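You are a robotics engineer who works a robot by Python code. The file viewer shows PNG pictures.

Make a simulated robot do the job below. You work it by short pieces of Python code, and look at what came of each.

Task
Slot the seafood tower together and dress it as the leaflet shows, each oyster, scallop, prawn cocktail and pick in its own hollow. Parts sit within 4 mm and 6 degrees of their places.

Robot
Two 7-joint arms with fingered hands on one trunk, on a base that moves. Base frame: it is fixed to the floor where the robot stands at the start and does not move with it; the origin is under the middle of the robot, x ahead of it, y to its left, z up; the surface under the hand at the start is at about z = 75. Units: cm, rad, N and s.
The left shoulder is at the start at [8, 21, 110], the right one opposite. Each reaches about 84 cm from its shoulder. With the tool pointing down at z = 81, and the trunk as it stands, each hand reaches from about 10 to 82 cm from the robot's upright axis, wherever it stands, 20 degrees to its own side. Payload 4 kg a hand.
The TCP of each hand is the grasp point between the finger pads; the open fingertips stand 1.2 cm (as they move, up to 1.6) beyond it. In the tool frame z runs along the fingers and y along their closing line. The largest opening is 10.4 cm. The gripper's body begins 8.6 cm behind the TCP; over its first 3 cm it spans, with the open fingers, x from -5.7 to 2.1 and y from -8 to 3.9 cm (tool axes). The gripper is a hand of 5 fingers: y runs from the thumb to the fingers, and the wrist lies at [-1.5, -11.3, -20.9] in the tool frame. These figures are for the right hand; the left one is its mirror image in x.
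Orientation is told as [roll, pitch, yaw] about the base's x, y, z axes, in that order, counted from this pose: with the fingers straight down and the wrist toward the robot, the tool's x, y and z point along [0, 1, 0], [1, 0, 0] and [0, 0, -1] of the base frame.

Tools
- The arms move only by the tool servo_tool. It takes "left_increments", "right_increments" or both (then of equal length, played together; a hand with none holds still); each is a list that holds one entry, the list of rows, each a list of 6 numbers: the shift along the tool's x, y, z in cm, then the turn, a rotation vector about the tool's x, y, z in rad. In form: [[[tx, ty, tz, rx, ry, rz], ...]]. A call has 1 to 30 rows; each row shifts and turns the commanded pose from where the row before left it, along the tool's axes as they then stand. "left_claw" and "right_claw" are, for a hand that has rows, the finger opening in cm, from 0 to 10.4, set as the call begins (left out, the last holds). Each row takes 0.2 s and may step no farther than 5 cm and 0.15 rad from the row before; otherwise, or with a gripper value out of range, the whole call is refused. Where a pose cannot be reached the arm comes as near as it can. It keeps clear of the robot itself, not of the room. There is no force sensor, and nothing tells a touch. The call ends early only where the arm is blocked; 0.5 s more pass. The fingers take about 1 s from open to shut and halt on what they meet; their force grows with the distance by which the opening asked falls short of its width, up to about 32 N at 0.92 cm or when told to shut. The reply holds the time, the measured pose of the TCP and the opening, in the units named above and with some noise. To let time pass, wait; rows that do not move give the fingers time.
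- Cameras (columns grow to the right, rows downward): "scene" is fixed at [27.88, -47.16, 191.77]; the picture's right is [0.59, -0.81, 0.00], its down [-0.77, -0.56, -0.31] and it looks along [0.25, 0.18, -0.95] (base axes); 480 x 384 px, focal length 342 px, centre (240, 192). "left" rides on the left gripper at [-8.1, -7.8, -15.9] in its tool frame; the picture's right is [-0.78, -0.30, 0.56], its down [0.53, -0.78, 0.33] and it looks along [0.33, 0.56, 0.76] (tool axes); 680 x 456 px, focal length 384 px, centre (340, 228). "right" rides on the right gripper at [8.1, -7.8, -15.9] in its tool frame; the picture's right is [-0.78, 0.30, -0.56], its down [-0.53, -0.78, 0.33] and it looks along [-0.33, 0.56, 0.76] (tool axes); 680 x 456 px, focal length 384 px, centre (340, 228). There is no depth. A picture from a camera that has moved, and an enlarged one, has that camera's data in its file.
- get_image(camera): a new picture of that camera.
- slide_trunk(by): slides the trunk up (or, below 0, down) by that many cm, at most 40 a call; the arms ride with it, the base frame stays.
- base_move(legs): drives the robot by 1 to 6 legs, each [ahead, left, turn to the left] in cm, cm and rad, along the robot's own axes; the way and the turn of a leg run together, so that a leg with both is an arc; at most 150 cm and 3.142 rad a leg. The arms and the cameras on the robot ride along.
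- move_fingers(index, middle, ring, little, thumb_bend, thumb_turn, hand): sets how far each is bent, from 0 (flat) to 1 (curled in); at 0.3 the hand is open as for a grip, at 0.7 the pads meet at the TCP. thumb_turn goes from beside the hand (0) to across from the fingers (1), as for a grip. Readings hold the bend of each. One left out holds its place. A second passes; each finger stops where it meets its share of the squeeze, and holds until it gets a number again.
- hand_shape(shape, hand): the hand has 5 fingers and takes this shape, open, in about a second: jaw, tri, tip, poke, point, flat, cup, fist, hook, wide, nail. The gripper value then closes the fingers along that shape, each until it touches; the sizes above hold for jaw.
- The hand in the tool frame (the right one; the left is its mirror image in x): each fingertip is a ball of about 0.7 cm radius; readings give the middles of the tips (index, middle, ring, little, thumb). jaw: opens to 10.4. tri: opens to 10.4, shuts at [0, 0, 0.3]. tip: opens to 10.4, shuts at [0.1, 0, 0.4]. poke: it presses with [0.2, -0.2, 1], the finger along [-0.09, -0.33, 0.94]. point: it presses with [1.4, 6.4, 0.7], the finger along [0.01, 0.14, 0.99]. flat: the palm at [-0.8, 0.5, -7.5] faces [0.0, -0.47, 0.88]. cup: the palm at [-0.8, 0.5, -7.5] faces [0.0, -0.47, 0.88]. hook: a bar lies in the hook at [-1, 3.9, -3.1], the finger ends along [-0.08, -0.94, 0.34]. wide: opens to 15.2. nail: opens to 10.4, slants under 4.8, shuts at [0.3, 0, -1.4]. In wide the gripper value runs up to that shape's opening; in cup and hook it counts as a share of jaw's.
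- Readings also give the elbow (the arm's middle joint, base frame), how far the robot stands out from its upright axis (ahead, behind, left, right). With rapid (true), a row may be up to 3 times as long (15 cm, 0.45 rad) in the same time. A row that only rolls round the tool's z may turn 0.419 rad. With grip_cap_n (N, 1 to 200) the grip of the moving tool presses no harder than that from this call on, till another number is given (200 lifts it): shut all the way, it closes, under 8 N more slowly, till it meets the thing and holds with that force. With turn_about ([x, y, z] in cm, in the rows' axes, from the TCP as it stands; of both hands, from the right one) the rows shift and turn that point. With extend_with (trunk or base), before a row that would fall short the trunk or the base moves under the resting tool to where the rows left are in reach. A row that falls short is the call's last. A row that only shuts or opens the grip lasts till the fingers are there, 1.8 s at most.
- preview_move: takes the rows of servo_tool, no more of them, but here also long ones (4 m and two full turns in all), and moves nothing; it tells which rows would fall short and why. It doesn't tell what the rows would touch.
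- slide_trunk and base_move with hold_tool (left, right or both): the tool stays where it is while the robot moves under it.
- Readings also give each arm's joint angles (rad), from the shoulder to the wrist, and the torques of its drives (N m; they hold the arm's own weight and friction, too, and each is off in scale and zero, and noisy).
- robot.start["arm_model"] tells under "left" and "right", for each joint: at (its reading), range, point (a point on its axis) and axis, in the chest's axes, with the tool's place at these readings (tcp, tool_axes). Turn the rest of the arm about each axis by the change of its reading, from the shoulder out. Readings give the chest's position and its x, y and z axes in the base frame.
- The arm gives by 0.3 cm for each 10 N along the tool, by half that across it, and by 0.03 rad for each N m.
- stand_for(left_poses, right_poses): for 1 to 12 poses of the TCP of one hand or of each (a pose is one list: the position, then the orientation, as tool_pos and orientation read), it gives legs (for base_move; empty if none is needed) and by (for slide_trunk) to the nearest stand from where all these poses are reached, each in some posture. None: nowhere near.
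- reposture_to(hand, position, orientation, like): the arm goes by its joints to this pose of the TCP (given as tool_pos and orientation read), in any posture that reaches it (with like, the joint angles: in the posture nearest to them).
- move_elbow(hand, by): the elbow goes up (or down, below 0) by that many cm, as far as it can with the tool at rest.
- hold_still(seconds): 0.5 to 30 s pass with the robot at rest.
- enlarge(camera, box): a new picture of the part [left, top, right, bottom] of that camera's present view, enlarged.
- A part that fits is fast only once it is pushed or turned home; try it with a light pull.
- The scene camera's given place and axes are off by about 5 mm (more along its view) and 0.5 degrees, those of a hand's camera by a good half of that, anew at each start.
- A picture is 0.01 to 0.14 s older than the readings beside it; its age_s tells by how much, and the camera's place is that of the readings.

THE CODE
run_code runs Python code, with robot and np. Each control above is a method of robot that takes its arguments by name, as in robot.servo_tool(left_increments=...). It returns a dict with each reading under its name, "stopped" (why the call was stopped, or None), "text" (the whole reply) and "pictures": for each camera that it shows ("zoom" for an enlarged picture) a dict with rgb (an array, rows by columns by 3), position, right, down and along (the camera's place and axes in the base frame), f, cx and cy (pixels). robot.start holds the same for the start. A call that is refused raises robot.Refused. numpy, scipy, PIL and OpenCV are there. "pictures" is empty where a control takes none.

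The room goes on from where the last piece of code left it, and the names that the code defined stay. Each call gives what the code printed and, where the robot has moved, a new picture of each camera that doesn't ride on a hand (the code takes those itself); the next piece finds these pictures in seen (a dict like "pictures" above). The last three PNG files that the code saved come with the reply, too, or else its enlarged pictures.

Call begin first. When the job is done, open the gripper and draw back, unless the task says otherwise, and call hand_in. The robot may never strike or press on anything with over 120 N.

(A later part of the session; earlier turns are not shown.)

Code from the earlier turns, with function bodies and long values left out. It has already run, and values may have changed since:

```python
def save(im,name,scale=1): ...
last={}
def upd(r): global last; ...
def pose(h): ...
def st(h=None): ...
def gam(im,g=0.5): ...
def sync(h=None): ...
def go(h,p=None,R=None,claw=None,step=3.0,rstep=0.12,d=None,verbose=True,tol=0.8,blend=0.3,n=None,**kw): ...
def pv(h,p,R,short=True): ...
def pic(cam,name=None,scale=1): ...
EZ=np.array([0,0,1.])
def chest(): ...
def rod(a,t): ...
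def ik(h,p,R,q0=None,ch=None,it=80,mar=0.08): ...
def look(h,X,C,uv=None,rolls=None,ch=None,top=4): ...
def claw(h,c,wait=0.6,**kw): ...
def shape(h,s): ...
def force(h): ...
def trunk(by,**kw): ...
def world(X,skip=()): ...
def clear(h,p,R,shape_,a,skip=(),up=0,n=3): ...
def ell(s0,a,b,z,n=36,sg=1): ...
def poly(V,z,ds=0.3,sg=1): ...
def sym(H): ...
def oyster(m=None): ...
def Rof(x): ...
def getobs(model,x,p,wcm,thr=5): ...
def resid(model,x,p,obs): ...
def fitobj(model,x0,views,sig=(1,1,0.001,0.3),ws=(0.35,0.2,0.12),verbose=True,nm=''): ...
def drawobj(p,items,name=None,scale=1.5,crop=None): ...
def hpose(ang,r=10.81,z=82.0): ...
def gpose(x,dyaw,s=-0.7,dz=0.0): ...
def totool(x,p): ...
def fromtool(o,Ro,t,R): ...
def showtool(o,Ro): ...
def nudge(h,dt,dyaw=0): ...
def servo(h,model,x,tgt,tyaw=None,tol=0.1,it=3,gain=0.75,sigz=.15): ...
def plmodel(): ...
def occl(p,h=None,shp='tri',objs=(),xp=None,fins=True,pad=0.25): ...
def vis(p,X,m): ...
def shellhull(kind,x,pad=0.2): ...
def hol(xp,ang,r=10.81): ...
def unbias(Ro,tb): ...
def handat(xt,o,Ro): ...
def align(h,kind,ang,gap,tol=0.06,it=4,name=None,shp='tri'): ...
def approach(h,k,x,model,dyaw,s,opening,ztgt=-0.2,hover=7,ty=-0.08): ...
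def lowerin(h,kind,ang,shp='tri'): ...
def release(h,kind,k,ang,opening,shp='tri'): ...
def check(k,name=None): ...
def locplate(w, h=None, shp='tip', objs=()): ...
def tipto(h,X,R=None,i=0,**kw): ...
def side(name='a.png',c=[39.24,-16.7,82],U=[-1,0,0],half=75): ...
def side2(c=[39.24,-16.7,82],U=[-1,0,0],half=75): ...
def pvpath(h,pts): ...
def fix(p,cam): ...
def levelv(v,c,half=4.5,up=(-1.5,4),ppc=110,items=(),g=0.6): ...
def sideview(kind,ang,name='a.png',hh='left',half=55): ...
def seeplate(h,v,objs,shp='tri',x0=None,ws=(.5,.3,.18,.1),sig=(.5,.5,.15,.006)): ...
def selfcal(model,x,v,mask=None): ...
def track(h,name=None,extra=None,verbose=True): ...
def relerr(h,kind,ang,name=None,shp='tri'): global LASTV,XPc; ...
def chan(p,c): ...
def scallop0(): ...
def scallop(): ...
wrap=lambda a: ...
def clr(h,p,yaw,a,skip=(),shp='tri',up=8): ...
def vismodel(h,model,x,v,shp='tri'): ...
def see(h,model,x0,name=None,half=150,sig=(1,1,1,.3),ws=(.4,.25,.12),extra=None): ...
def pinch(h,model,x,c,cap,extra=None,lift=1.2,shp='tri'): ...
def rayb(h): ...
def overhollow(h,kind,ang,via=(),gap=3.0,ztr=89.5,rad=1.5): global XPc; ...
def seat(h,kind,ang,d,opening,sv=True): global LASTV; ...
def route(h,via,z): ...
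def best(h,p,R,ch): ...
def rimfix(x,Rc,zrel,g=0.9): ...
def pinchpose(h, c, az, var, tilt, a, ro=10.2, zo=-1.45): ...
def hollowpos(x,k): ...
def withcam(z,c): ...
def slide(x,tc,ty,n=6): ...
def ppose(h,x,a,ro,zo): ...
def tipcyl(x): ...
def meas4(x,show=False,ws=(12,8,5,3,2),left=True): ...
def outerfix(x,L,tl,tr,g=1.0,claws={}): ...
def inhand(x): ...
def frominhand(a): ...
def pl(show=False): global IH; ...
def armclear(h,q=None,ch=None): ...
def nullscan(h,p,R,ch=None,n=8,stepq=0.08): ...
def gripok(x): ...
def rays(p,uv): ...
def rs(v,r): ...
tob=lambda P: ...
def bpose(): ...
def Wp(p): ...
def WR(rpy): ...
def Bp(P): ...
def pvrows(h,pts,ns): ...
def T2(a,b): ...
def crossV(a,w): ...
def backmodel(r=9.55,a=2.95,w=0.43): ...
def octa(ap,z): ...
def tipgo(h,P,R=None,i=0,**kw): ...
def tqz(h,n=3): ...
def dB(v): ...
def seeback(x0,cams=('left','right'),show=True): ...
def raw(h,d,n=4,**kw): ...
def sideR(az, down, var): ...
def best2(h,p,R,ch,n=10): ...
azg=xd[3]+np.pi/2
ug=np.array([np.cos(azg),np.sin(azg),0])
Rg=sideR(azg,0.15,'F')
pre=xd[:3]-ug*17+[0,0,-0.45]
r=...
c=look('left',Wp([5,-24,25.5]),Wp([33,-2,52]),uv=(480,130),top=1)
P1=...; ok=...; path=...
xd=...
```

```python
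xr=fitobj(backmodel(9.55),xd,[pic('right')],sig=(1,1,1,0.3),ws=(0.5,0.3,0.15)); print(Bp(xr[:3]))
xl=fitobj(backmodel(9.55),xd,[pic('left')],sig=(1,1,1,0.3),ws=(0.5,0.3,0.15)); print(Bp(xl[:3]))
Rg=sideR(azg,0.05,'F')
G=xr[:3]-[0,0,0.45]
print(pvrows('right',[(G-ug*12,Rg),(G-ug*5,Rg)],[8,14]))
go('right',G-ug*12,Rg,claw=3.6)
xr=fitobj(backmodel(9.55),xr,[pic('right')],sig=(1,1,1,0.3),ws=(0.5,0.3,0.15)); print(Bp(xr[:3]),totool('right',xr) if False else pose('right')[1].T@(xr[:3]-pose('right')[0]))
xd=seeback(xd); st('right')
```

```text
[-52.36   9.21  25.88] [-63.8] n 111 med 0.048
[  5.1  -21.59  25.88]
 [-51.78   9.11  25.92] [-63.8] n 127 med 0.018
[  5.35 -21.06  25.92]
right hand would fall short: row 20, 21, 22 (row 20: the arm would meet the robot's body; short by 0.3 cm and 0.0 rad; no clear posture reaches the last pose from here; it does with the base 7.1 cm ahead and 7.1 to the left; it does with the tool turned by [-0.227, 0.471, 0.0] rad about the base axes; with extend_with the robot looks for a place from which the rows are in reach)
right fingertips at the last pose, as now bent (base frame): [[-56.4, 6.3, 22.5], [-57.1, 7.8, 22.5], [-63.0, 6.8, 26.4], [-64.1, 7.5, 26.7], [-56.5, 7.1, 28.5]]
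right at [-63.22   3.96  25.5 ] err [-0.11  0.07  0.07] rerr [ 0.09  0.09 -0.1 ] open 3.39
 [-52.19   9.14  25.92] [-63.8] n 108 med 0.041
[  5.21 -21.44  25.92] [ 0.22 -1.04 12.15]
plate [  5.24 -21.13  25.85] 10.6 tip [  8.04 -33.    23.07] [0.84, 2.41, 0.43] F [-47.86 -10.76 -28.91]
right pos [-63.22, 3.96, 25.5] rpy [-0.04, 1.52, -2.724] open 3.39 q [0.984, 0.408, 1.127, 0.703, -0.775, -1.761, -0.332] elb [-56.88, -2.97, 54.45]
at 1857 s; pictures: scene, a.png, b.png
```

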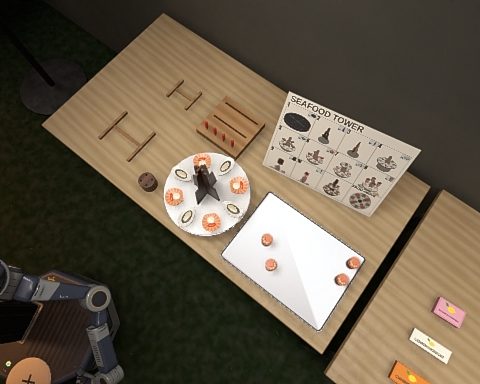

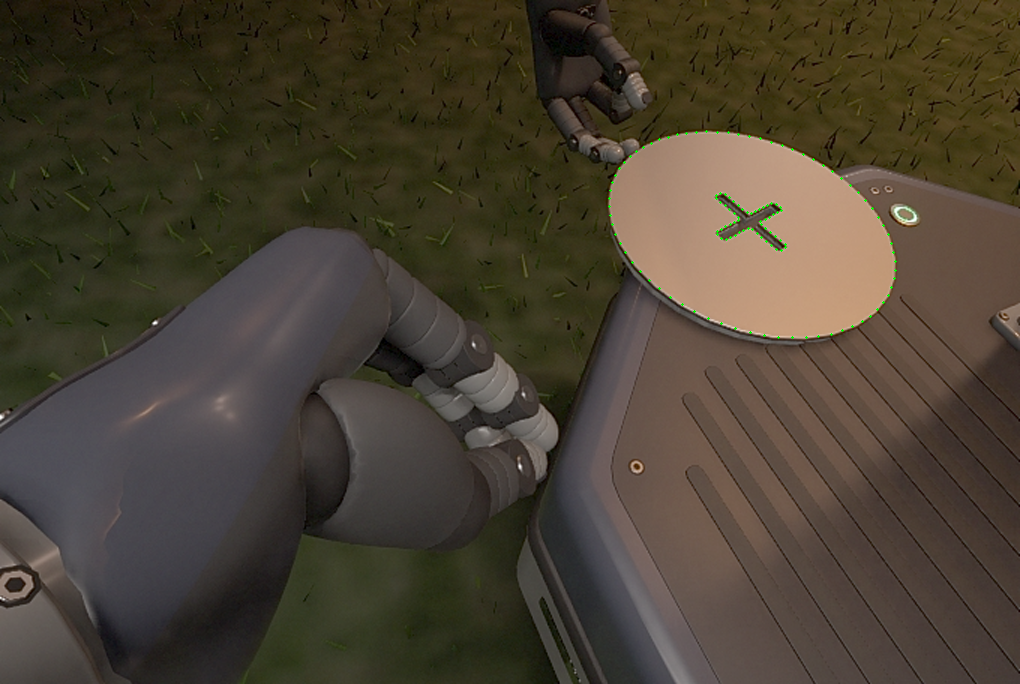

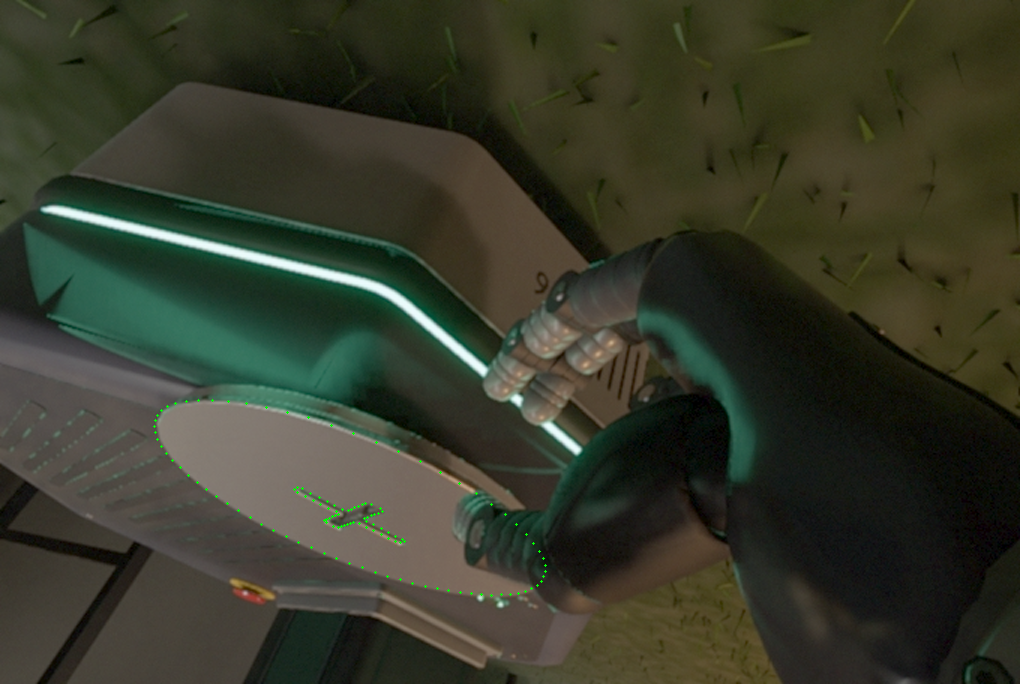

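```python
G=xr[:3]-[0,0,0.40]
go('right',G-ug*6.55+pose('right')[1][:,0]*0.0,Rg,n=10); upd(robot.hold_still(seconds=0.5))
xd=seeback(xd,show=False); print(Bp(pose('right')[0]),pose('right')[1].T@(xd[:3]-pose('right')[0]))
claw('right',2.0)
tqz('right',2)
claw('right',0,wait=1.2,grip_cap_n=32)
def see6(x0,cams=('left','right'),model=None,show=True,ws=(1.0,0.6,0.35,0.2)):
    model=model or backmodel(9.55); V=[pic(c) for c in cams]
    x=fitobj(model,x0,V,sig=(2,2,2,0.3,0.3,0.3),ws=ws,verbose=False)
    p,R=pose('right'); n=R.T@Rof(x)[:,2]
    print('plate',Bp(x[:3]),'tilt',round(np.degrees(np.arccos(Rof(x)[2,2])),1),'in tool',R.T@(x[:3]-p),'n',n,'open',last['right_opening'],[last['right_fingertips'][i] for i in (0,1,4)])
    if show:
        for p,nn in zip(V,('a.png','b.png')): q=dict(p); q['rgb']=gam(p['rgb'],0.6); drawobj(q,[(model,x)],nn,1.5)
    return x
x6=see6(np.r_[xd,0,0]); print(force('right'))
```

```text
right at [-58.21   6.31  25.71] err [-0.15  0.07  0.19] rerr [ 0.12  0.11 -0.22] open 3.73
plate [  5.25 -21.11  25.85] 10.7 tip [  7.   -27.66  23.22] [0.71, 2.46, 0.34] F [-41.83  -8.01 -22.59]
[  6.35 -28.    25.7 ] [ 0.21 -0.52  6.96]
right open 1.88 [0.62, 0.62, 0.95, 0.96, 0.64, 1.0] [[0.9, 1.75, 0.4], [-0.92, 1.64, 0.38], [-2.51, -0.71, -5.48], [-3.59, -0.79, -6.14], [-0.06, -1.77, 0.41]]
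right open 0.5 [0.67, 0.68, 1.0, 1.0, 0.68, 1.0] [[0.98, 1.01, 0.42], [-0.7, 1.0, 0.32], [-2.5, -0.4, -6.52], [-3.68, -0.6, -7.05], [0.08, -0.79, 0.21]]
plate [  5.31 -21.09  25.89] tilt 0.4 in tool [ 0.27 -0.57  6.9 ] n [ 0.   -1.   -0.05] open 0.5 [[0.98, 1.01, 0.42], [-0.7, 1.0, 0.32], [0.08, -0.79, 0.21]]
[-0.29 -0.46  2.85 -0.03  0.03  0.02]
at 1866 s; pictures: scene, a.png, b.png
```

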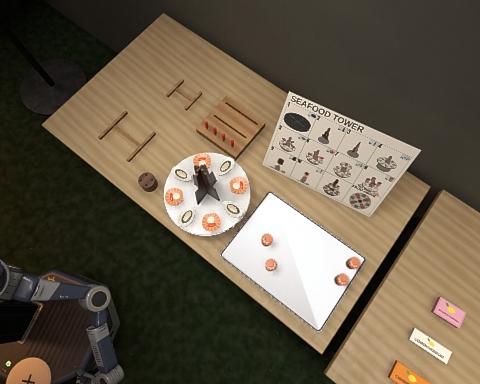

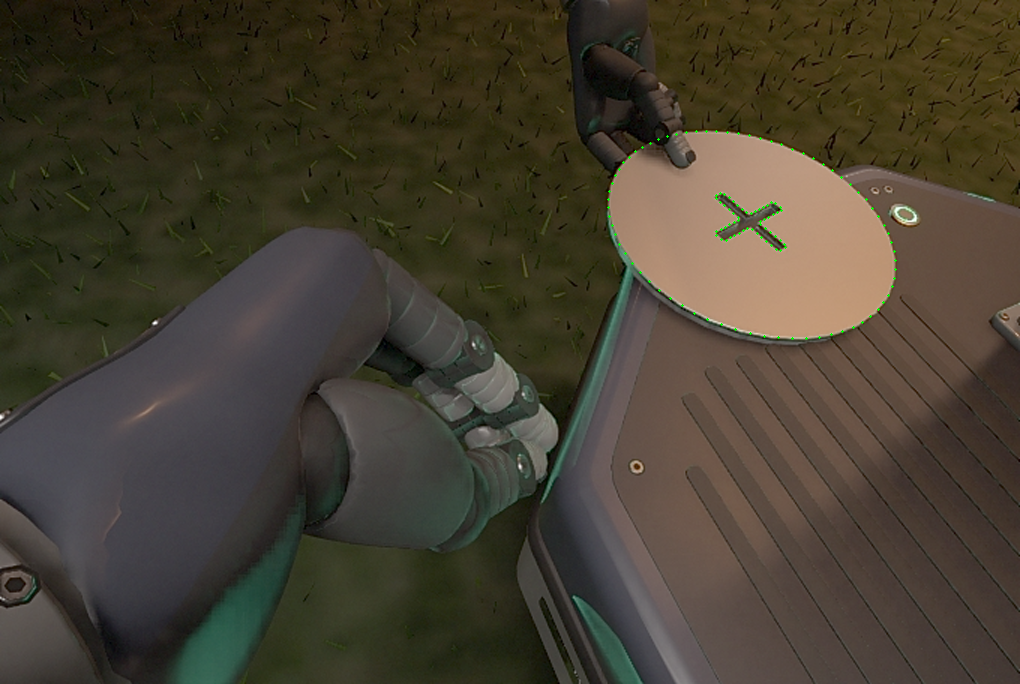

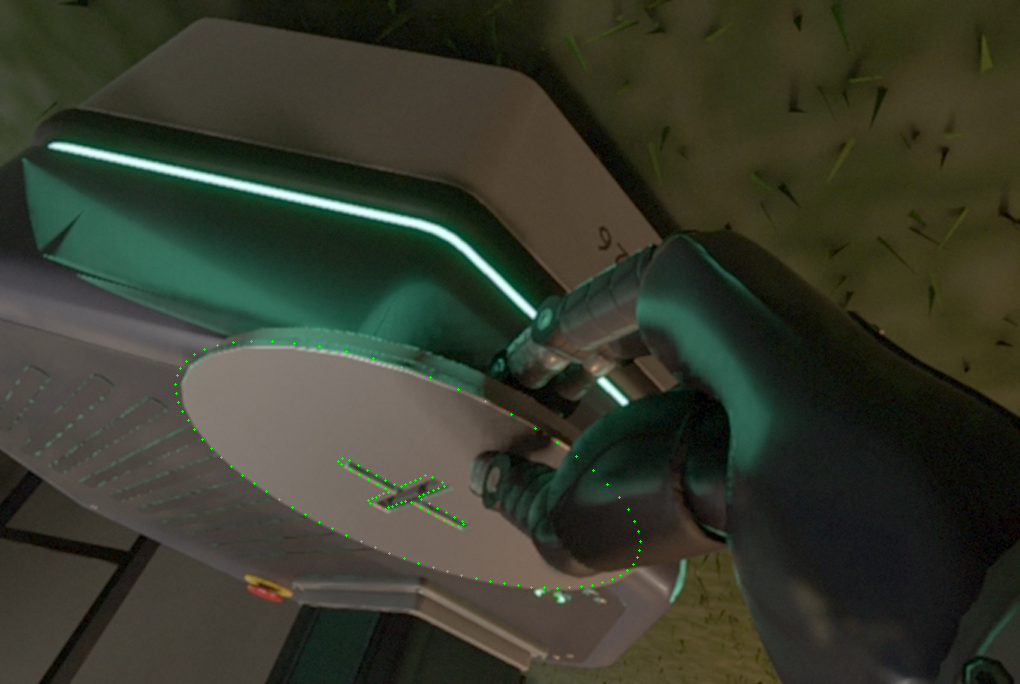

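```python
for dz in (0.8,1.0,1.2):
    trunk(dz); upd(robot.hold_still(seconds=0.5))
    x6[2]+=dz*0.6
    x6=see6(x6,cams=('left',),ws=(1.5,1.0,0.6,0.35,0.2)); far=x6[:3]+Rof(x6)@rod(EZ,-x6[3])@ug*9.55
    print('   far rim z',round(far[2],2),'F',force('right'))
x6=see6(x6)
```

```text
plate [  5.13 -21.04  26.43] tilt 3.3 in tool [-0.04 -0.38  7.01] n [-0.01 -1.    0.  ] open 0.49 [[0.98, 1.01, 0.42], [-0.7, 1.0, 0.32], [0.08, -0.79, 0.21]]
   far rim z 25.87 F [-1.99  0.11  2.19  0.07 -0.42 -0.13]
plate [  5.12 -21.2   26.89] tilt 6.9 in tool [-0.01  0.18  6.92] n [-0.02 -1.    0.06] open 0.42 [[0.95, 1.07, 0.42], [-0.79, 1.01, 0.3], [0.1, -0.9, 0.17]]
   far rim z 25.75 F [-2.56 -0.2   1.66  0.2  -0.73 -0.14]
plate [  5.15 -21.23  27.7 ] tilt 11.4 in tool [0.1  0.58 6.98] n [-0.03 -0.99  0.14] open 0.44 [[1.08, 0.91, 0.38], [-0.69, 0.95, 0.37], [0.1, -0.9, 0.17]]
   far rim z 25.83 F [ 0.57  0.21  3.54  0.08 -0.16  0.01]
plate [  5.14 -21.25  27.67] tilt 11.1 in tool [0.08 0.61 6.97] n [-0.03 -0.99  0.13] open 0.44 [[1.08, 0.91, 0.38], [-0.69, 0.95, 0.37], [0.1, -0.9, 0.17]]
at 1871 s; pictures: scene, a.png, b.png
```

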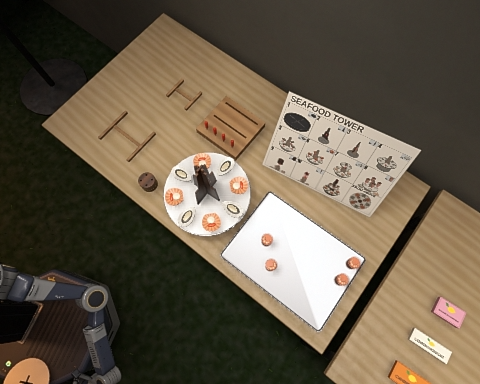

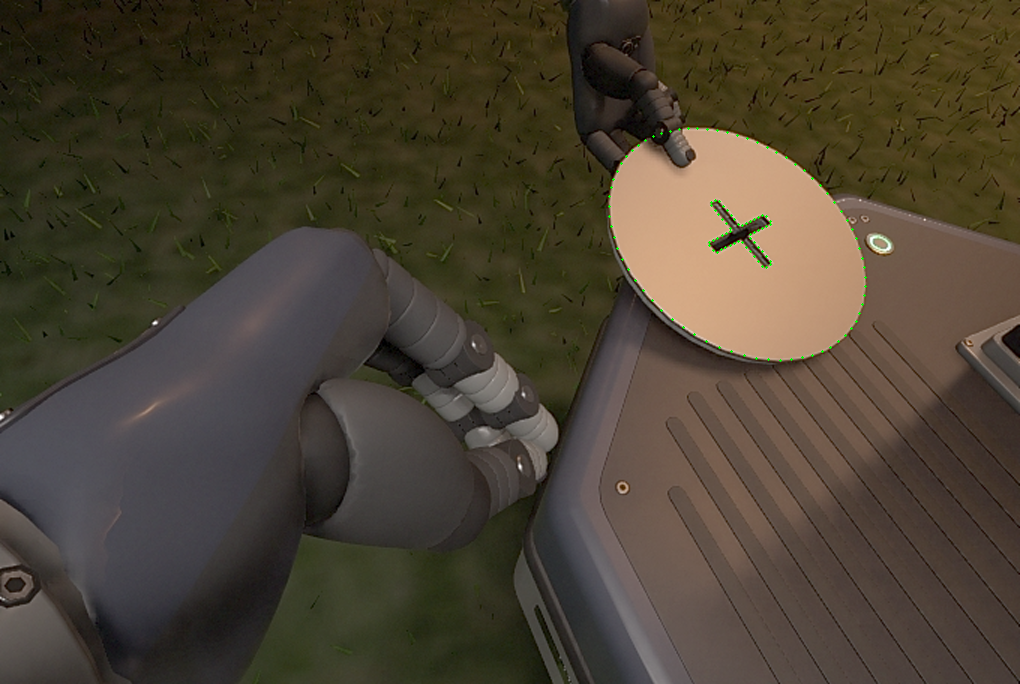

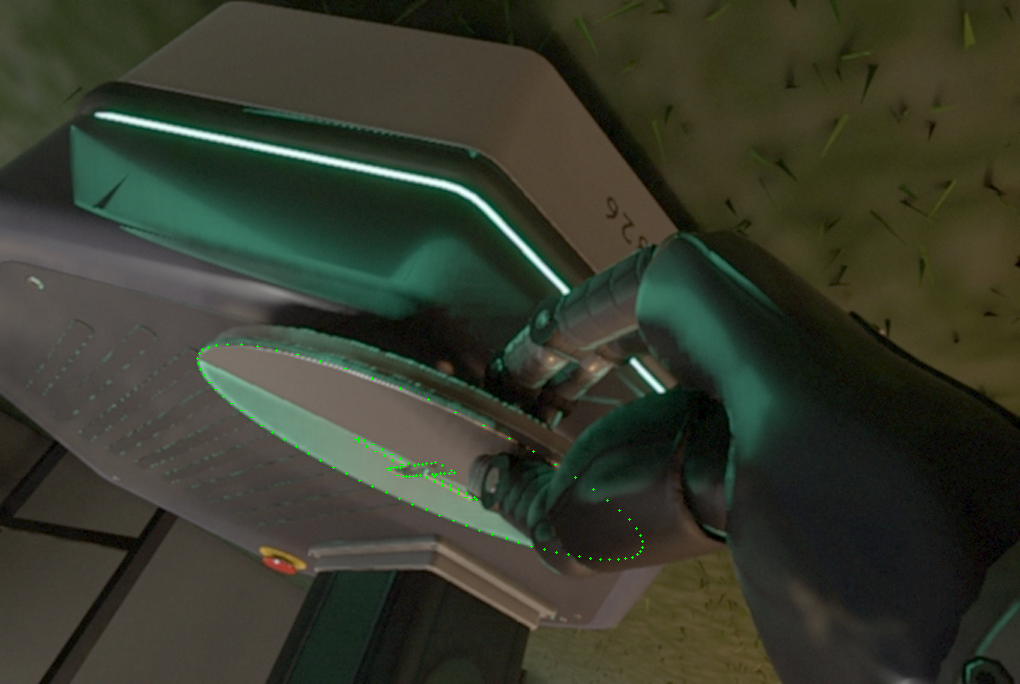

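```python
def farrim(x): 
    n=Rof(x)[:,2]; d=-EZ+n*n[2]; return x[:3]+d/np.linalg.norm(d)*9.55
for dz in (1.2,1.2,1.2):
    trunk(dz); upd(robot.hold_still(seconds=0.5))
    x6[2]+=dz*0.6
    x6=see6(x6,cams=('left',),ws=(1.5,1.0,0.6,0.35,0.2)); far=farrim(x6)
    p,R=pose('right'); dist=np.linalg.norm(x6[:3]-p)
    print('   far rim',Bp(far),'dist',round(dist,2),'F',force('right'))
    if dist>7.4 or far[2]>26.4: break
x6=see6(x6,cams=('left',)); p=pic('right'); save(gam(p['rgb'],0.6),'b.png',1.5)
```

```text
plate [  5.02 -21.22  28.56] tilt 16.8 in tool [-0.06  0.96  6.95] n [ 0.14 -0.97  0.2 ] open 0.4 [[0.96, 1.0, 0.4], [-1.06, 0.73, 0.34], [0.16, -1.0, 0.31]]
   far rim [  7.73 -12.49  25.8 ] dist 7.02 F [ 3.8  -0.73  5.92  0.07  0.63  0.39]
plate [  5.1  -21.44  29.83] tilt 16.3 in tool [-0.11  0.79  6.83] n [-0.12 -0.97  0.2 ] open 0.32 [[1.19, 0.8, 0.26], [-0.77, 1.1, 0.41], [-0.06, -0.99, 0.22]]
   far rim [ -0.19 -13.95  27.15] dist 6.87 F [-0.1   0.03  3.85  0.14 -0.28 -0.  ]
plate [  5.1  -21.44  29.83] tilt 16.3 in tool [-0.12  0.79  6.82] n [-0.12 -0.97  0.2 ] open 0.32 [[1.19, 0.8, 0.26], [-0.77, 1.1, 0.41], [-0.06, -0.99, 0.22]]
at 1873 s; pictures: scene, a.png, b.png
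```

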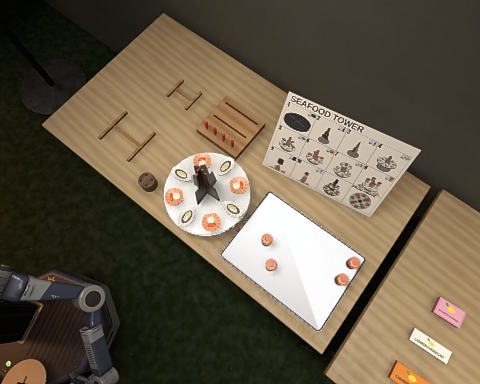

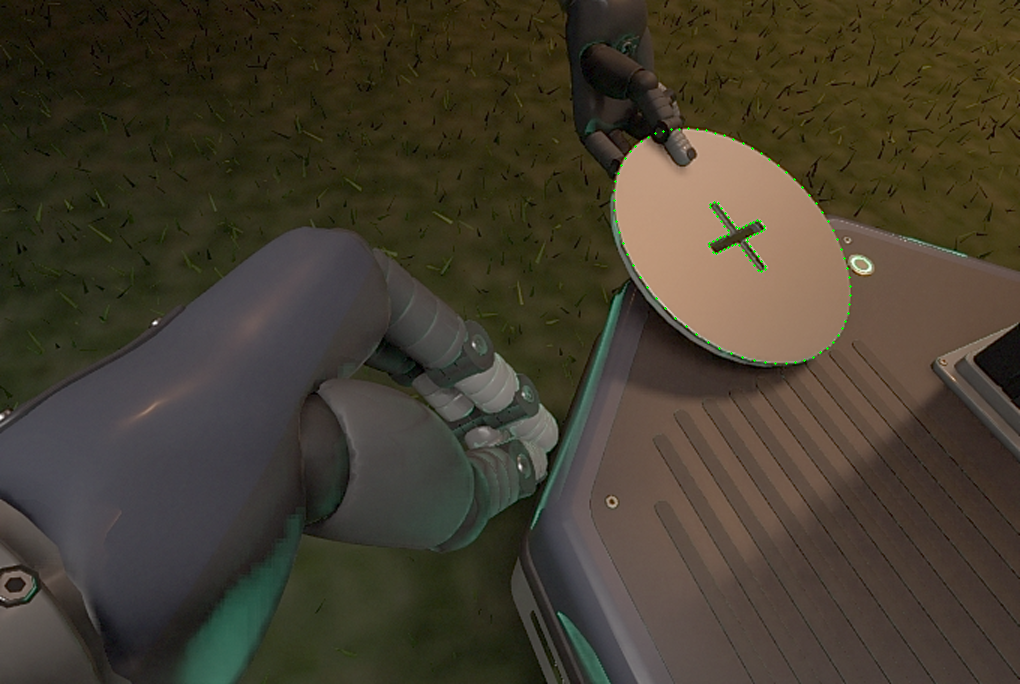

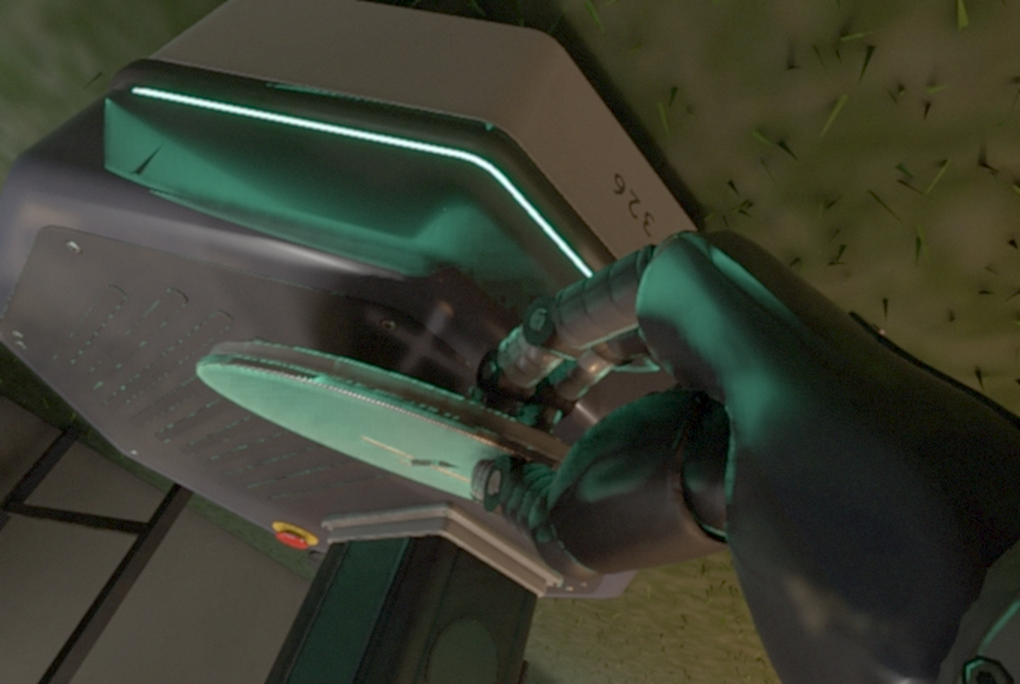

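```python
for i in range(8):
    upd(robot.hold_still(seconds=0.5)); x6=see6(x6,cams=('left',),ws=(2.0,1.5,1.0,0.6,0.35,0.2),show=(i==7))
print(force('right'))
```

```text
plate [  4.89 -21.47  29.88] tilt 15.2 in tool [-0.32  0.74  6.83] n [-0.07 -0.98  0.2 ] open 0.35 [[1.2, 0.91, 0.26], [-1.03, 1.0, 0.37], [-0.06, -0.99, 0.22]]
plate [  4.66 -21.53  29.96] tilt 14.4 in tool [-0.57  0.68  6.81] n [-0.02 -0.98  0.2 ] open 0.42 [[1.2, 0.91, 0.26], [-1.27, 1.13, 0.37], [-0.06, -0.99, 0.22]]
plate [  4.63 -21.55  29.91] tilt 15.0 in tool [-0.63  0.73  6.79] n [ 0.02 -0.98  0.21] open 0.47 [[1.0, 0.9, 0.36], [-1.32, 0.92, 0.25], [-0.06, -0.99, 0.22]]
plate [  4.6  -21.56  29.9 ] tilt 15.0 in tool [-0.63  0.73  6.79] n [ 0.03 -0.98  0.2 ] open 0.48 [[1.0, 0.9, 0.36], [-1.32, 0.92, 0.25], [-0.06, -0.99, 0.22]]
plate [  4.32 -21.66  29.84] tilt 16.8 in tool [-0.92  0.8   6.76] n [ 0.11 -0.97  0.21] open 0.48 [[0.67, 1.05, 0.39], [-1.27, 0.79, 0.31], [-0.06, -0.99, 0.22]]
plate [  5.1  -21.47  29.82] tilt 16.2 in tool [-0.13  0.84  6.79] n [ 0.09 -0.97  0.21] open 0.47 [[0.67, 1.05, 0.39], [-0.98, 0.95, 0.38], [0.1, -0.93, 0.11]]
plate [  5.21 -21.47  29.86] tilt 14.3 in tool [-0.03  0.79  6.77] n [-0.02 -0.98  0.19] open 0.32 [[0.79, 0.99, 0.35], [-0.58, 1.06, 0.41], [0.01, -0.89, 0.19]]
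plate [  5.21 -21.46  29.82] tilt 15.5 in tool [-0.03  0.81  6.78] n [-0.08 -0.98  0.2 ] open 0.32 [[0.89, 0.86, 0.37], [-0.52, 1.08, 0.49], [0.01, -0.89, 0.19]]
[-0.41  0.    3.89  0.15 -0.3  -0.  ]
at 1878 s; pictures: scene, a.png
```

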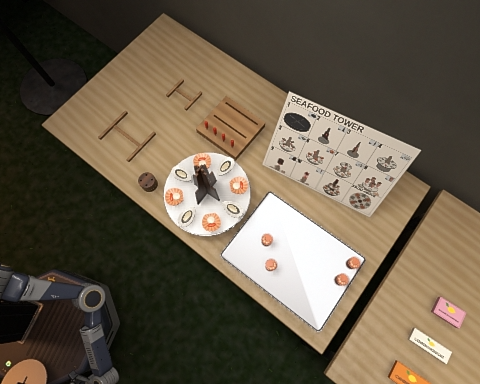

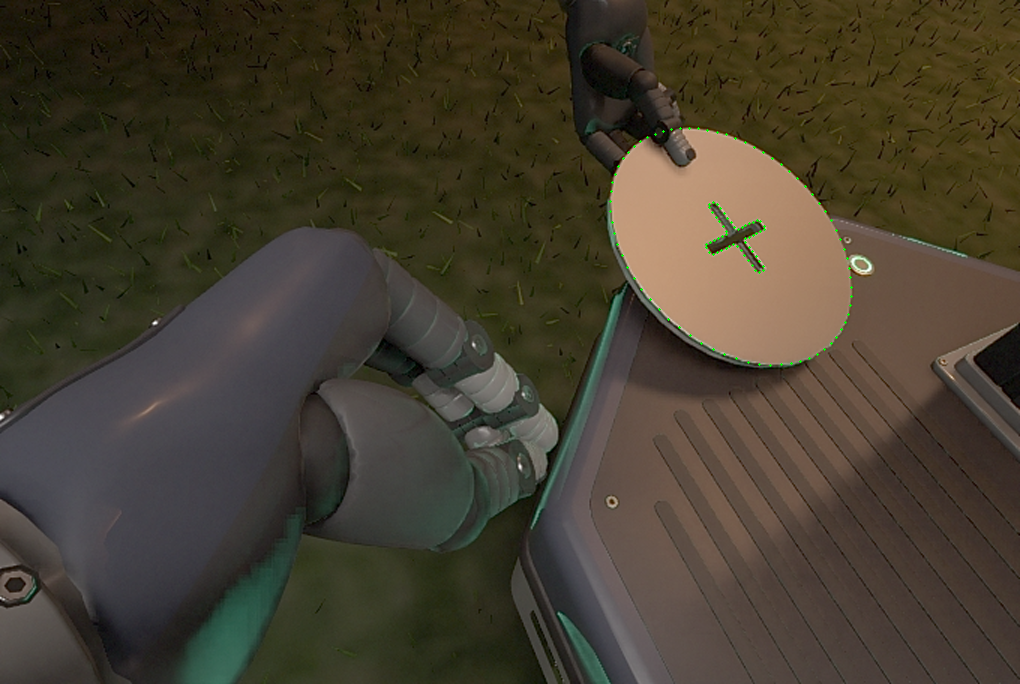

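```python
trunk(-2.0); trunk(-2.0); upd(robot.hold_still(seconds=0.5)); x6[2]-=3; x6[4:]*=0.3
x6=see6(x6,cams=('left',),ws=(2.5,2.0,1.5,1.0,0.6,0.35,0.2)); print(Bp(pose('right')[0]))
trunk(-1.3); upd(robot.hold_still(seconds=0.5)); x6[2]-=0.6; x6[4:]*=0.3
x6=see6(x6,cams=('left',),ws=(2.0,1.5,1.0,0.6,0.35,0.2)); print(Bp(pose('right')[0]),force('right'))
shape('left','jaw'); claw('left',6)
upd(robot.move_fingers(index=0.4,middle=0.4,ring=0.4,little=0.4,thumb_turn=1.0,thumb_bend=0.5,hand='left')); print(last['left_bend'],last['left_fingertips'])
for v in (0.65,0.7,0.75,0.8,0.85):
    upd(robot.move_fingers(thumb_bend=v,thumb_turn=1.0,hand='left')); print('thumb',v,last['left_bend'][4:],last['left_fingertips'][4])
upd(robot.move_fingers(thumb_bend=0.3,thumb_turn=1.0,hand='left'))
for v in (0.5,0.55,0.6,0.66):
    upd(robot.move_fingers(index=v,middle=v,ring=v,little=v,hand='left')); print('fingers',v,last['left_fingertips'][:4])
x6=see6(x6,cams=('left',))
```

```text
plate [  5.21 -21.08  26.79] tilt 5.7 in tool [ 0.15 -0.02  7.06] n [ 0.   -1.    0.05] open 0.42 [[0.75, 1.08, 0.39], [-0.99, 1.01, 0.41], [0.12, -0.79, 0.18]]
[  6.38 -28.03  27.11]
plate [  5.33 -21.17  26.1 ] tilt 0.8 in tool [ 0.23 -0.58  6.85] n [ 0.   -1.   -0.04] open 0.45 [[0.76, 1.05, 0.44], [-1.05, 1.1, 0.41], [0.02, -0.82, 0.16]]
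[  6.39 -27.96  25.89] [-2.18 -0.2   1.44  0.07 -0.34 -0.07]
left open 6.06 [0.46, 0.47, 0.47, 0.47, 0.47, 1.0] [[-0.57, 3.73, 0.39], [1.09, 3.65, 0.41], [2.77, 3.77, -0.04], [4.22, 4.05, -1.19], [0.01, -3.75, 0.32]]
[0.4, 0.4, 0.4, 0.42, 0.48, 1.0] [[-0.65, 4.45, 0.39], [1.09, 4.61, 0.37], [2.81, 4.57, 0.04], [4.24, 4.5, -1.32], [0.0, -3.46, 0.28]]
thumb 0.65 [0.65, 1.0] [0.13, -1.45, 0.24]
thumb 0.7 [0.73, 1.0] [0.05, -0.64, 0.19]
thumb 0.75 [0.78, 1.0] [-0.14, 0.13, -0.05]
thumb 0.8 [0.82, 1.0] [-0.49, 0.98, -0.53]
thumb 0.85 [0.95, 0.81] [-0.68, 1.23, -0.68]
fingers 0.5 [[-0.56, 3.24, 0.41], [1.07, 3.27, 0.45], [2.81, 3.44, 0.01], [4.47, 4.05, -1.38]]
fingers 0.55 [[-0.61, 2.56, 0.36], [1.1, 2.7, 0.43], [2.76, 2.69, -0.01], [4.35, 3.03, -1.15]]
fingers 0.6 [[-0.6, 2.02, 0.38], [1.14, 2.02, 0.35], [2.75, 2.14, 0.05], [4.19, 2.24, -1.18]]
fingers 0.66 [[-0.6, 1.31, 0.37], [1.12, 1.3, 0.37], [2.75, 1.18, 0.07], [4.29, 1.49, -1.3]]
plate [  5.34 -21.17  26.15] tilt 1.1 in tool [ 0.24 -0.62  6.86] n [ 0.   -1.   -0.03] open 0.43 [[0.79, 1.03, 0.42], [-0.82, 1.07, 0.43], [0.02, -0.94, 0.2]]
at 1896 s; pictures: scene, a.png
```

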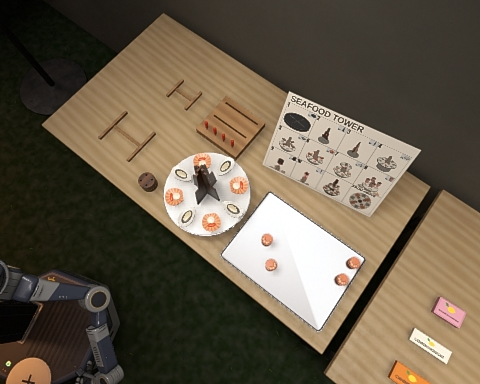

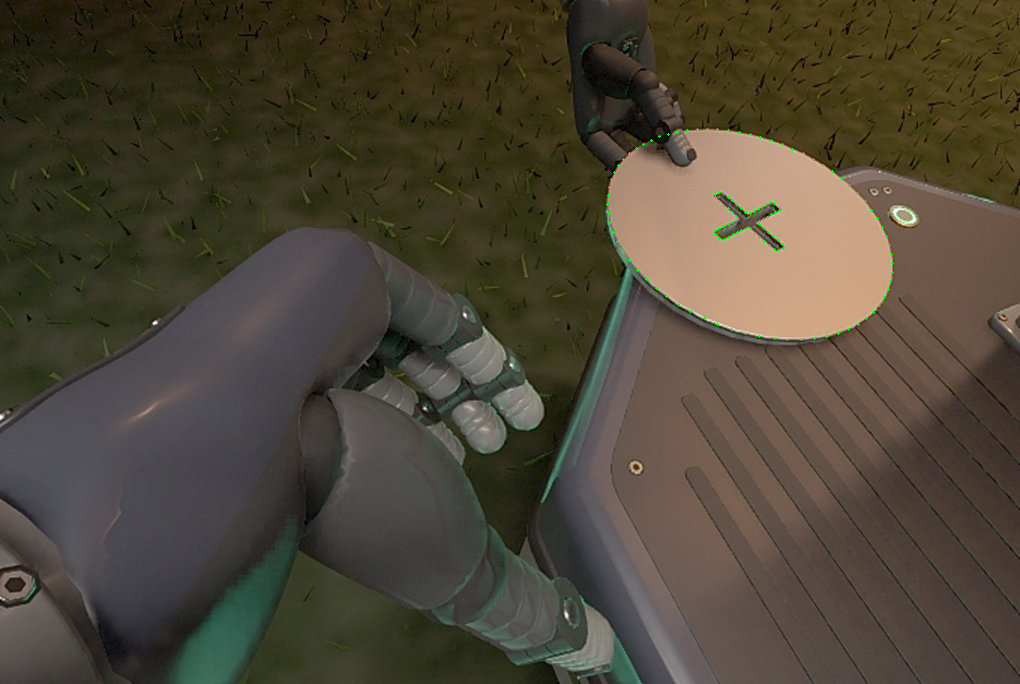

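```python
shape('left','tri'); claw('left',0.5,wait=0)
trunk(-0.25); claw('right',3.6,wait=0.8)
xd=seeback(x6[:4],cams=('left',),show=False)
go('right',d=-ug*7,n=6); shape('right','jaw'); claw('right',3.6)
xr=fitobj(backmodel(9.55),xd,[pic('right')],sig=(1,1,1,0.3),ws=(0.5,0.3,0.15)); print(Bp(xr[:3]))
xd=seeback(xd,cams=('left',),show=False)
G=xr[:3]-[0,0,0.45]; Rg=sideR(azg,0.0,'F')
print(pvrows('right',[(G-ug*12,Rg),(G-ug*5,Rg)],[2,28]))
print(Bp(G),last['right_fingertips'])
```

```text
left open 0.47 [0.68, 0.69, 0.95, 0.96, 0.68, 1.0] [[-0.97, 0.87, 0.4], [0.84, 0.89, 0.38], [2.53, -0.73, -5.61], [3.59, -0.8, -6.21], [-0.01, -0.94, 0.37]]
right open 3.5 [0.56, 0.56, 0.95, 0.96, 0.57, 1.0] [[0.9, 2.5, 0.49], [-0.95, 2.5, 0.32], [-2.54, -0.66, -5.62], [-3.58, -0.77, -6.19], [-0.07, -2.63, 0.36]]
plate [  5.17 -21.09  26.01] 10.2 tip [  7.33 -27.37  23.02] [0.9, 2.5, 0.49] F [-0.87 -0.24 -0.5 ]
right at [-64.31   3.    25.7 ] err [ 0.07 -0.16  0.27] rerr [-0.06  0.14 -0.15] open 3.5
right open 3.54 [0.56, 0.56, 0.56, 0.56, 0.56, 1.0] [[0.54, 2.55, 0.47], [-1.12, 2.58, 0.35], [-2.77, 2.56, 0.02], [-4.3, 2.77, -1.28], [0.03, -2.58, 0.31]]
 [-52.28   8.88  25.92] [-64.7] n 103 med 0.047
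[  5.44 -21.6   25.92]
plate [  5.2  -21.08  26.02] 10.3 tip [  8.39 -34.28  23.12] [0.54, 2.55, 0.47] F [-19.26  -6.04 -11.77]
right hand would fall short: row 30 (row 30: the arm would meet the robot's body; short by 0.3 cm and 0.0 rad; no clear posture reaches the last pose from here; it does with the base -10.0 cm ahead and 0.0 to the left; with extend_with the robot looks for a place from which the rows are in reach)
right fingertips at the last pose, as now bent (base frame): [[-56.3, 6.3, 23.0], [-57.0, 7.9, 22.9], [-58.1, 9.1, 22.9], [-59.9, 10.0, 22.7], [-56.6, 6.9, 28.1]]
[  5.44 -21.6   25.47] [[0.54, 2.55, 0.47], [-1.12, 2.58, 0.35], [-2.77, 2.56, 0.02], [-4.3, 2.77, -1.28], [0.03, -2.58, 0.31]]
at 1908 s; pictures: scene
```

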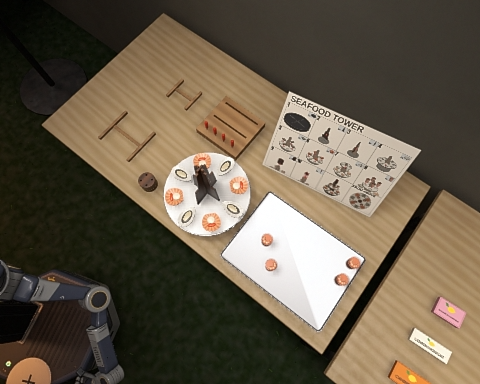

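```python
go('right',G-ug*5.45+Rg[:,0]*0.3,Rg,n=10); upd(robot.hold_still(seconds=0.5))
x6=see6(np.r_[xd,0,0],cams=('left',),show=False); print(Bp(pose('right')[0]))
claw('right',2.0); claw('right',0,wait=1.2,grip_cap_n=200)
x6=see6(x6,cams=('left',),show=False)
WS=(2.0,1.5,1.0,0.6,0.35,0.2)
for dz in (1.5,1.5):
    trunk(dz); upd(robot.hold_still(seconds=0.5)); x6[2]+=dz*0.7
    x6=see6(x6,cams=('left',),ws=WS); print('   far',Bp(farrim(x6)),last['right_fingertips'][2:4])
p=pic('right'); save(gam(p['rgb'],0.6),'b.png',1.5)
```

```text
right at [-58.13   5.96  25.5 ] err [-1.09 -0.24  0.03] rerr [-0.34  0.71  0.01] open 3.54
time_s: 1909.7
left_tool_pos: [-33.66, -9.99, 34.37]
left_orientation: [-0.684, 0.054, -2.984]
left_opening: 0.47
left_shape: tri
left_bend: [0.67, 0.68, 0.95, 0.96, 0.68, 1.0]
left_fingertips: [[-0.88, 0.98, 0.37], [0.91, 0.92, 0.33], [2.53, -0.73, -5.61], [3.59, -0.8, -6.21], [-0.03, -0.97, 0.3]]
left_joint angles: [0.047, 0.792, -1.494, 0.895, 1.815, -1.22, -0.836]
left_joint torques: [-2.57, 11.67, 1.83, 3.4, 0.93, -0.04, -0.29]
left_elbow: [-1.95, -1.74, 61.08]
right_tool_pos: [-58.13, 5.96, 25.5]
right_orientation: [-0.017, 1.557, -2.699]
right_opening: 3.54
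right_shape: jaw
right_bend: [0.56, 0.56, 0.56, 0.56, 0.56, 1.0]
right_fingertips: [[0.54, 2.55, 0.47], [-1.12, 2.58, 0.35], [-2.77, 2.56, 0.02], [-4.3, 2.77, -1.28], [0.03, -2.58, 0.31]]
right_joint angles: [0.675, 0.23, 1.241, 0.871, -0.567, -1.827, -0.314]
right_joint torques: [1.56, 3.91, -0.7, 4.28, -0.47, -0.81, -0.13]
right_elbow: [-51.79, 0.06, 52.94]
right hand out of reach, approached as far as the arm can: row 10 (row 10: the arm would meet the robot's body; short by 0.9 cm and 0.0 rad)
right joints allow a turn about the tool's z of: [1.396, -0.873]
trunk travel left (down, up): [-19.5, 64.5]
robot x, y, heading: [-32.9, 19.86, -1.302]
stands out: [49.7, 27.0, 30.8, 53.6]
chest position: [-32.96, 19.59, 82.16]
chest axes: [[0.2688, -0.9632, -0.0017], [0.9632, 0.2688, 0.0009], [-0.0004, -0.0019, 1.0]]
Traceback (most recent call last):
  File "code270", line 1, in <module>
    go('right',G-ug*5.45+Rg[:,0]*0.3,Rg,n=10); upd(robot.hold_still(seconds=0.5))
    ~~^^^^^^^^^^^^^^^^^^^^^^^^^^^^^^^^^^^^^^^
  File "code14", line 26, in go
    sync(h); print(r['text']); raise Short('%s stopped=%s err=%s'%(h,r['stopped'],e))
                               ^^^^^^^^^^^^^^^^^^^^^^^^^^^^^^^^^^^^^^^^^^^^^^^^^^^^^^
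Short: right stopped=None err=[-1.09 -0.24  0.03]
at 1910 s; pictures: scene
```

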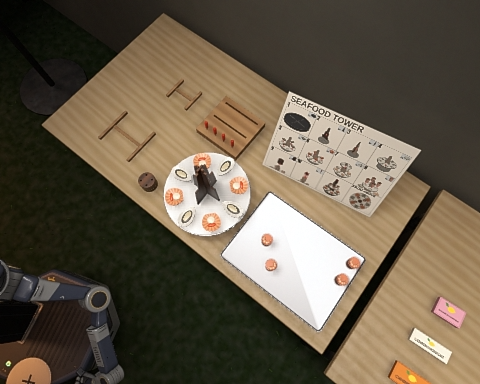

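```python
x6=see6(np.r_[xd,0,0],cams=('left',),show=False); print(Bp(pose('right')[0]))
claw('right',2.0); tqz('right',2); claw('right',0,wait=1.2,grip_cap_n=200)
x6=see6(x6,cams=('left',),show=False)
WS=(2.0,1.5,1.0,0.6,0.35,0.2)
for dz in (1.5,1.5):
    trunk(dz); upd(robot.hold_still(seconds=0.5)); x6[2]+=dz*0.7
    x6=see6(x6,cams=('left',),ws=WS); print('   far',Bp(farrim(x6)),last['right_fingertips'][2:4],force('right')[:3])
p=pic('right'); save(gam(p['rgb'],0.6),'b.png',1.5)
```

```text
plate [  5.12 -21.12  25.95] tilt 0.3 in tool [-0.24 -0.55  7.06] n [ 0.   -1.   -0.01] open 3.54 [[0.54, 2.55, 0.47], [-1.12, 2.58, 0.35], [0.03, -2.58, 0.31]]
[  6.7  -28.02  25.5 ]
right open 2.15 [0.62, 0.63, 0.62, 0.62, 0.62, 1.0] [[0.61, 1.66, 0.42], [-1.03, 1.7, 0.33], [-2.76, 1.7, 0.03], [-4.29, 2.02, -1.19], [0.03, -1.78, 0.34]]
right open 0.37 [0.69, 0.68, 0.69, 0.7, 0.68, 1.0] [[0.81, 0.9, 0.4], [-1.24, 0.94, 0.41], [-2.6, 0.89, 0.05], [-4.34, 0.92, -1.23], [0.16, -0.88, 0.2]]
plate [  5.17 -21.11  26.03] tilt 0.8 in tool [-0.28 -0.54  7.1 ] n [ 0.02 -1.    0.  ] open 0.37 [[0.81, 0.9, 0.4], [-1.24, 0.94, 0.41], [0.16, -0.88, 0.2]]
plate [  5.3  -21.16  27.03] tilt 6.8 in tool [-0.07  0.03  7.14] n [ 0.09 -0.99  0.08] open 0.41 [[0.55, 1.03, 0.39], [-0.99, 0.92, 0.36], [0.16, -0.88, 0.2]]
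   far [ 10.63 -13.31  25.9 ] [[-2.7, 0.81, -0.01], [-4.15, 0.66, -1.25]] [ 3.   -0.29  3.5 ]
plate [  5.28 -21.18  27.79] tilt 12.0 in tool [0.06 0.73 6.97] n [ 0.12 -0.98  0.16] open 0.4 [[0.55, 1.03, 0.39], [-0.99, 0.92, 0.28], [0.24, -0.86, 0.26]]
   far [  8.94 -12.58  25.8 ] [[-2.65, 0.7, 0.02], [-4.19, 0.64, -1.3]] [-1.76 -0.18  2.62]
at 1918 s; pictures: scene, a.png, b.png
```

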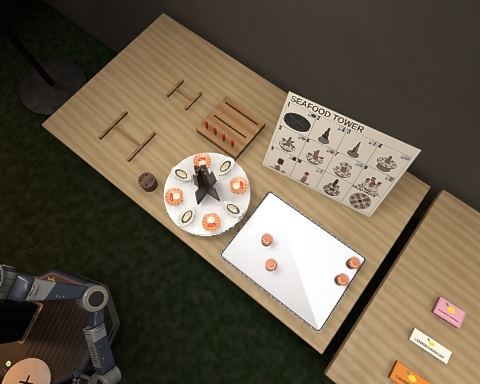

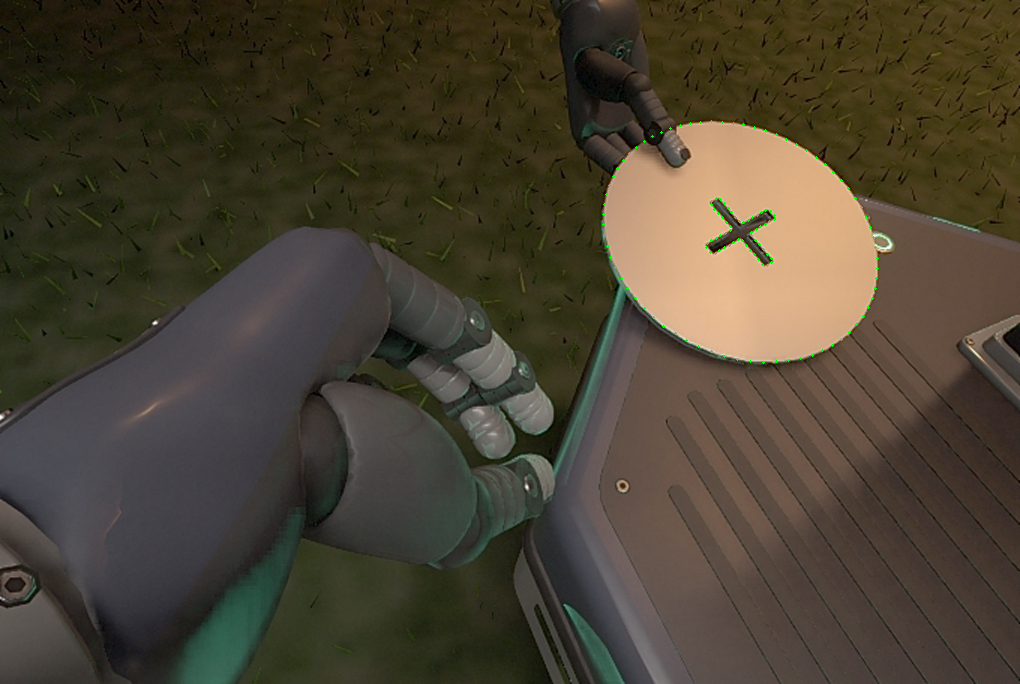

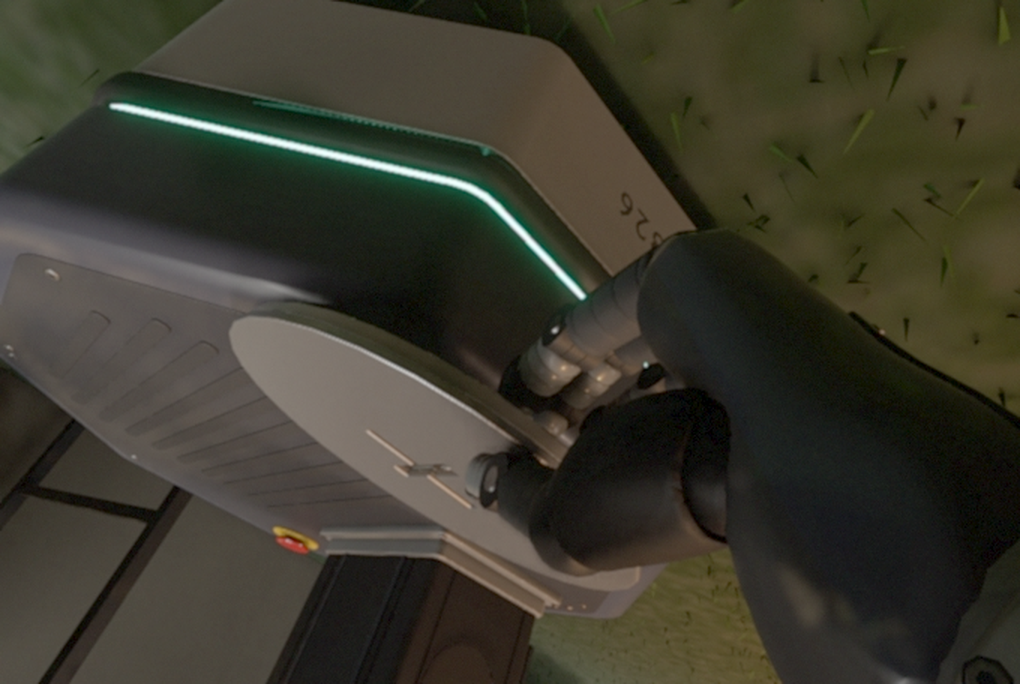

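```python
for dz in (1.5,1.5):
    trunk(dz); upd(robot.hold_still(seconds=0.5)); x6[2]+=dz*0.8
    x6=see6(x6,cams=('left',),ws=WS); print('   far',Bp(farrim(x6)),force('right')[:3])
if farrim(x6)[2]>26.3:
    d=dB([2,4,0]); go('right',d=d,n=8); x6[:3]+=d
for i in range(8):
    upd(robot.hold_still(seconds=0.5)); x6=see6(x6,cams=('left',),ws=WS,show=(i==7))
p=pic('right'); save(gam(p['rgb'],0.6),'b.png',1.5)
```

```text
plate [  5.35 -21.19  29.08] tilt 14.4 in tool [-0.12  0.85  6.97] n [ 0.13 -0.97  0.2 ] open 0.37 [[0.55, 1.03, 0.39], [-0.99, 0.92, 0.28], [0.09, -0.86, 0.25]]
   far [  8.65 -12.55  26.71] [0.29 0.26 4.15]
plate [  5.26 -21.14  30.59] tilt 14.3 in tool [-0.12  0.87  7.02] n [ 0.13 -0.97  0.2 ] open 0.35 [[0.55, 1.03, 0.39], [-0.99, 0.92, 0.28], [0.09, -0.86, 0.25]]
   far [  8.45 -12.46  28.24] [-0.23  0.06  3.81]
right at [-53.68   4.99  31.52] err [ 0.06 -0.1   0.02] rerr [0.01 0.   0.06] open 0.35
plate [  7.36 -17.07  30.64] tilt 13.9 in tool [-0.13  0.84  7.1 ] n [ 0.11 -0.97  0.2 ] open 0.35 [[0.55, 1.03, 0.39], [-0.99, 0.92, 0.28], [0.09, -0.86, 0.25]]
plate [  7.35 -17.07  30.64] tilt 13.8 in tool [-0.13  0.83  7.1 ] n [ 0.11 -0.97  0.2 ] open 0.35 [[0.55, 1.03, 0.39], [-0.99, 0.92, 0.28], [0.09, -0.86, 0.25]]
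plate [  7.36 -17.07  30.64] tilt 13.8 in tool [-0.1   0.83  7.1 ] n [ 0.11 -0.97  0.2 ] open 0.35 [[0.55, 1.03, 0.39], [-0.99, 0.92, 0.28], [0.09, -0.86, 0.25]]
plate [  7.36 -17.07  30.64] tilt 13.8 in tool [-0.12  0.83  7.1 ] n [ 0.11 -0.97  0.2 ] open 0.35 [[0.55, 1.03, 0.39], [-0.99, 0.92, 0.28], [0.09, -0.86, 0.25]]
plate [  7.36 -17.07  30.64] tilt 13.8 in tool [-0.12  0.83  7.1 ] n [ 0.11 -0.97  0.2 ] open 0.35 [[0.55, 1.03, 0.39], [-0.99, 0.92, 0.28], [0.09, -0.86, 0.25]]
plate [  7.37 -17.07  30.64] tilt 13.8 in tool [-0.1   0.82  7.1 ] n [ 0.11 -0.97  0.2 ] open 0.35 [[0.55, 1.03, 0.39], [-0.99, 0.92, 0.28], [0.09, -0.86, 0.25]]
plate [  7.36 -17.07  30.64] tilt 13.9 in tool [-0.11  0.84  7.1 ] n [ 0.11 -0.97  0.2 ] open 0.35 [[0.55, 1.03, 0.39], [-0.99, 0.92, 0.28], [0.09, -0.86, 0.25]]
plate [  7.37 -17.06  30.64] tilt 13.8 in tool [-0.1   0.83  7.1 ] n [ 0.11 -0.97  0.2 ] open 0.35 [[0.55, 1.03, 0.39], [-0.99, 0.92, 0.28], [0.09, -0.86, 0.25]]
at 1928 s; pictures: scene, a.png, b.png
```

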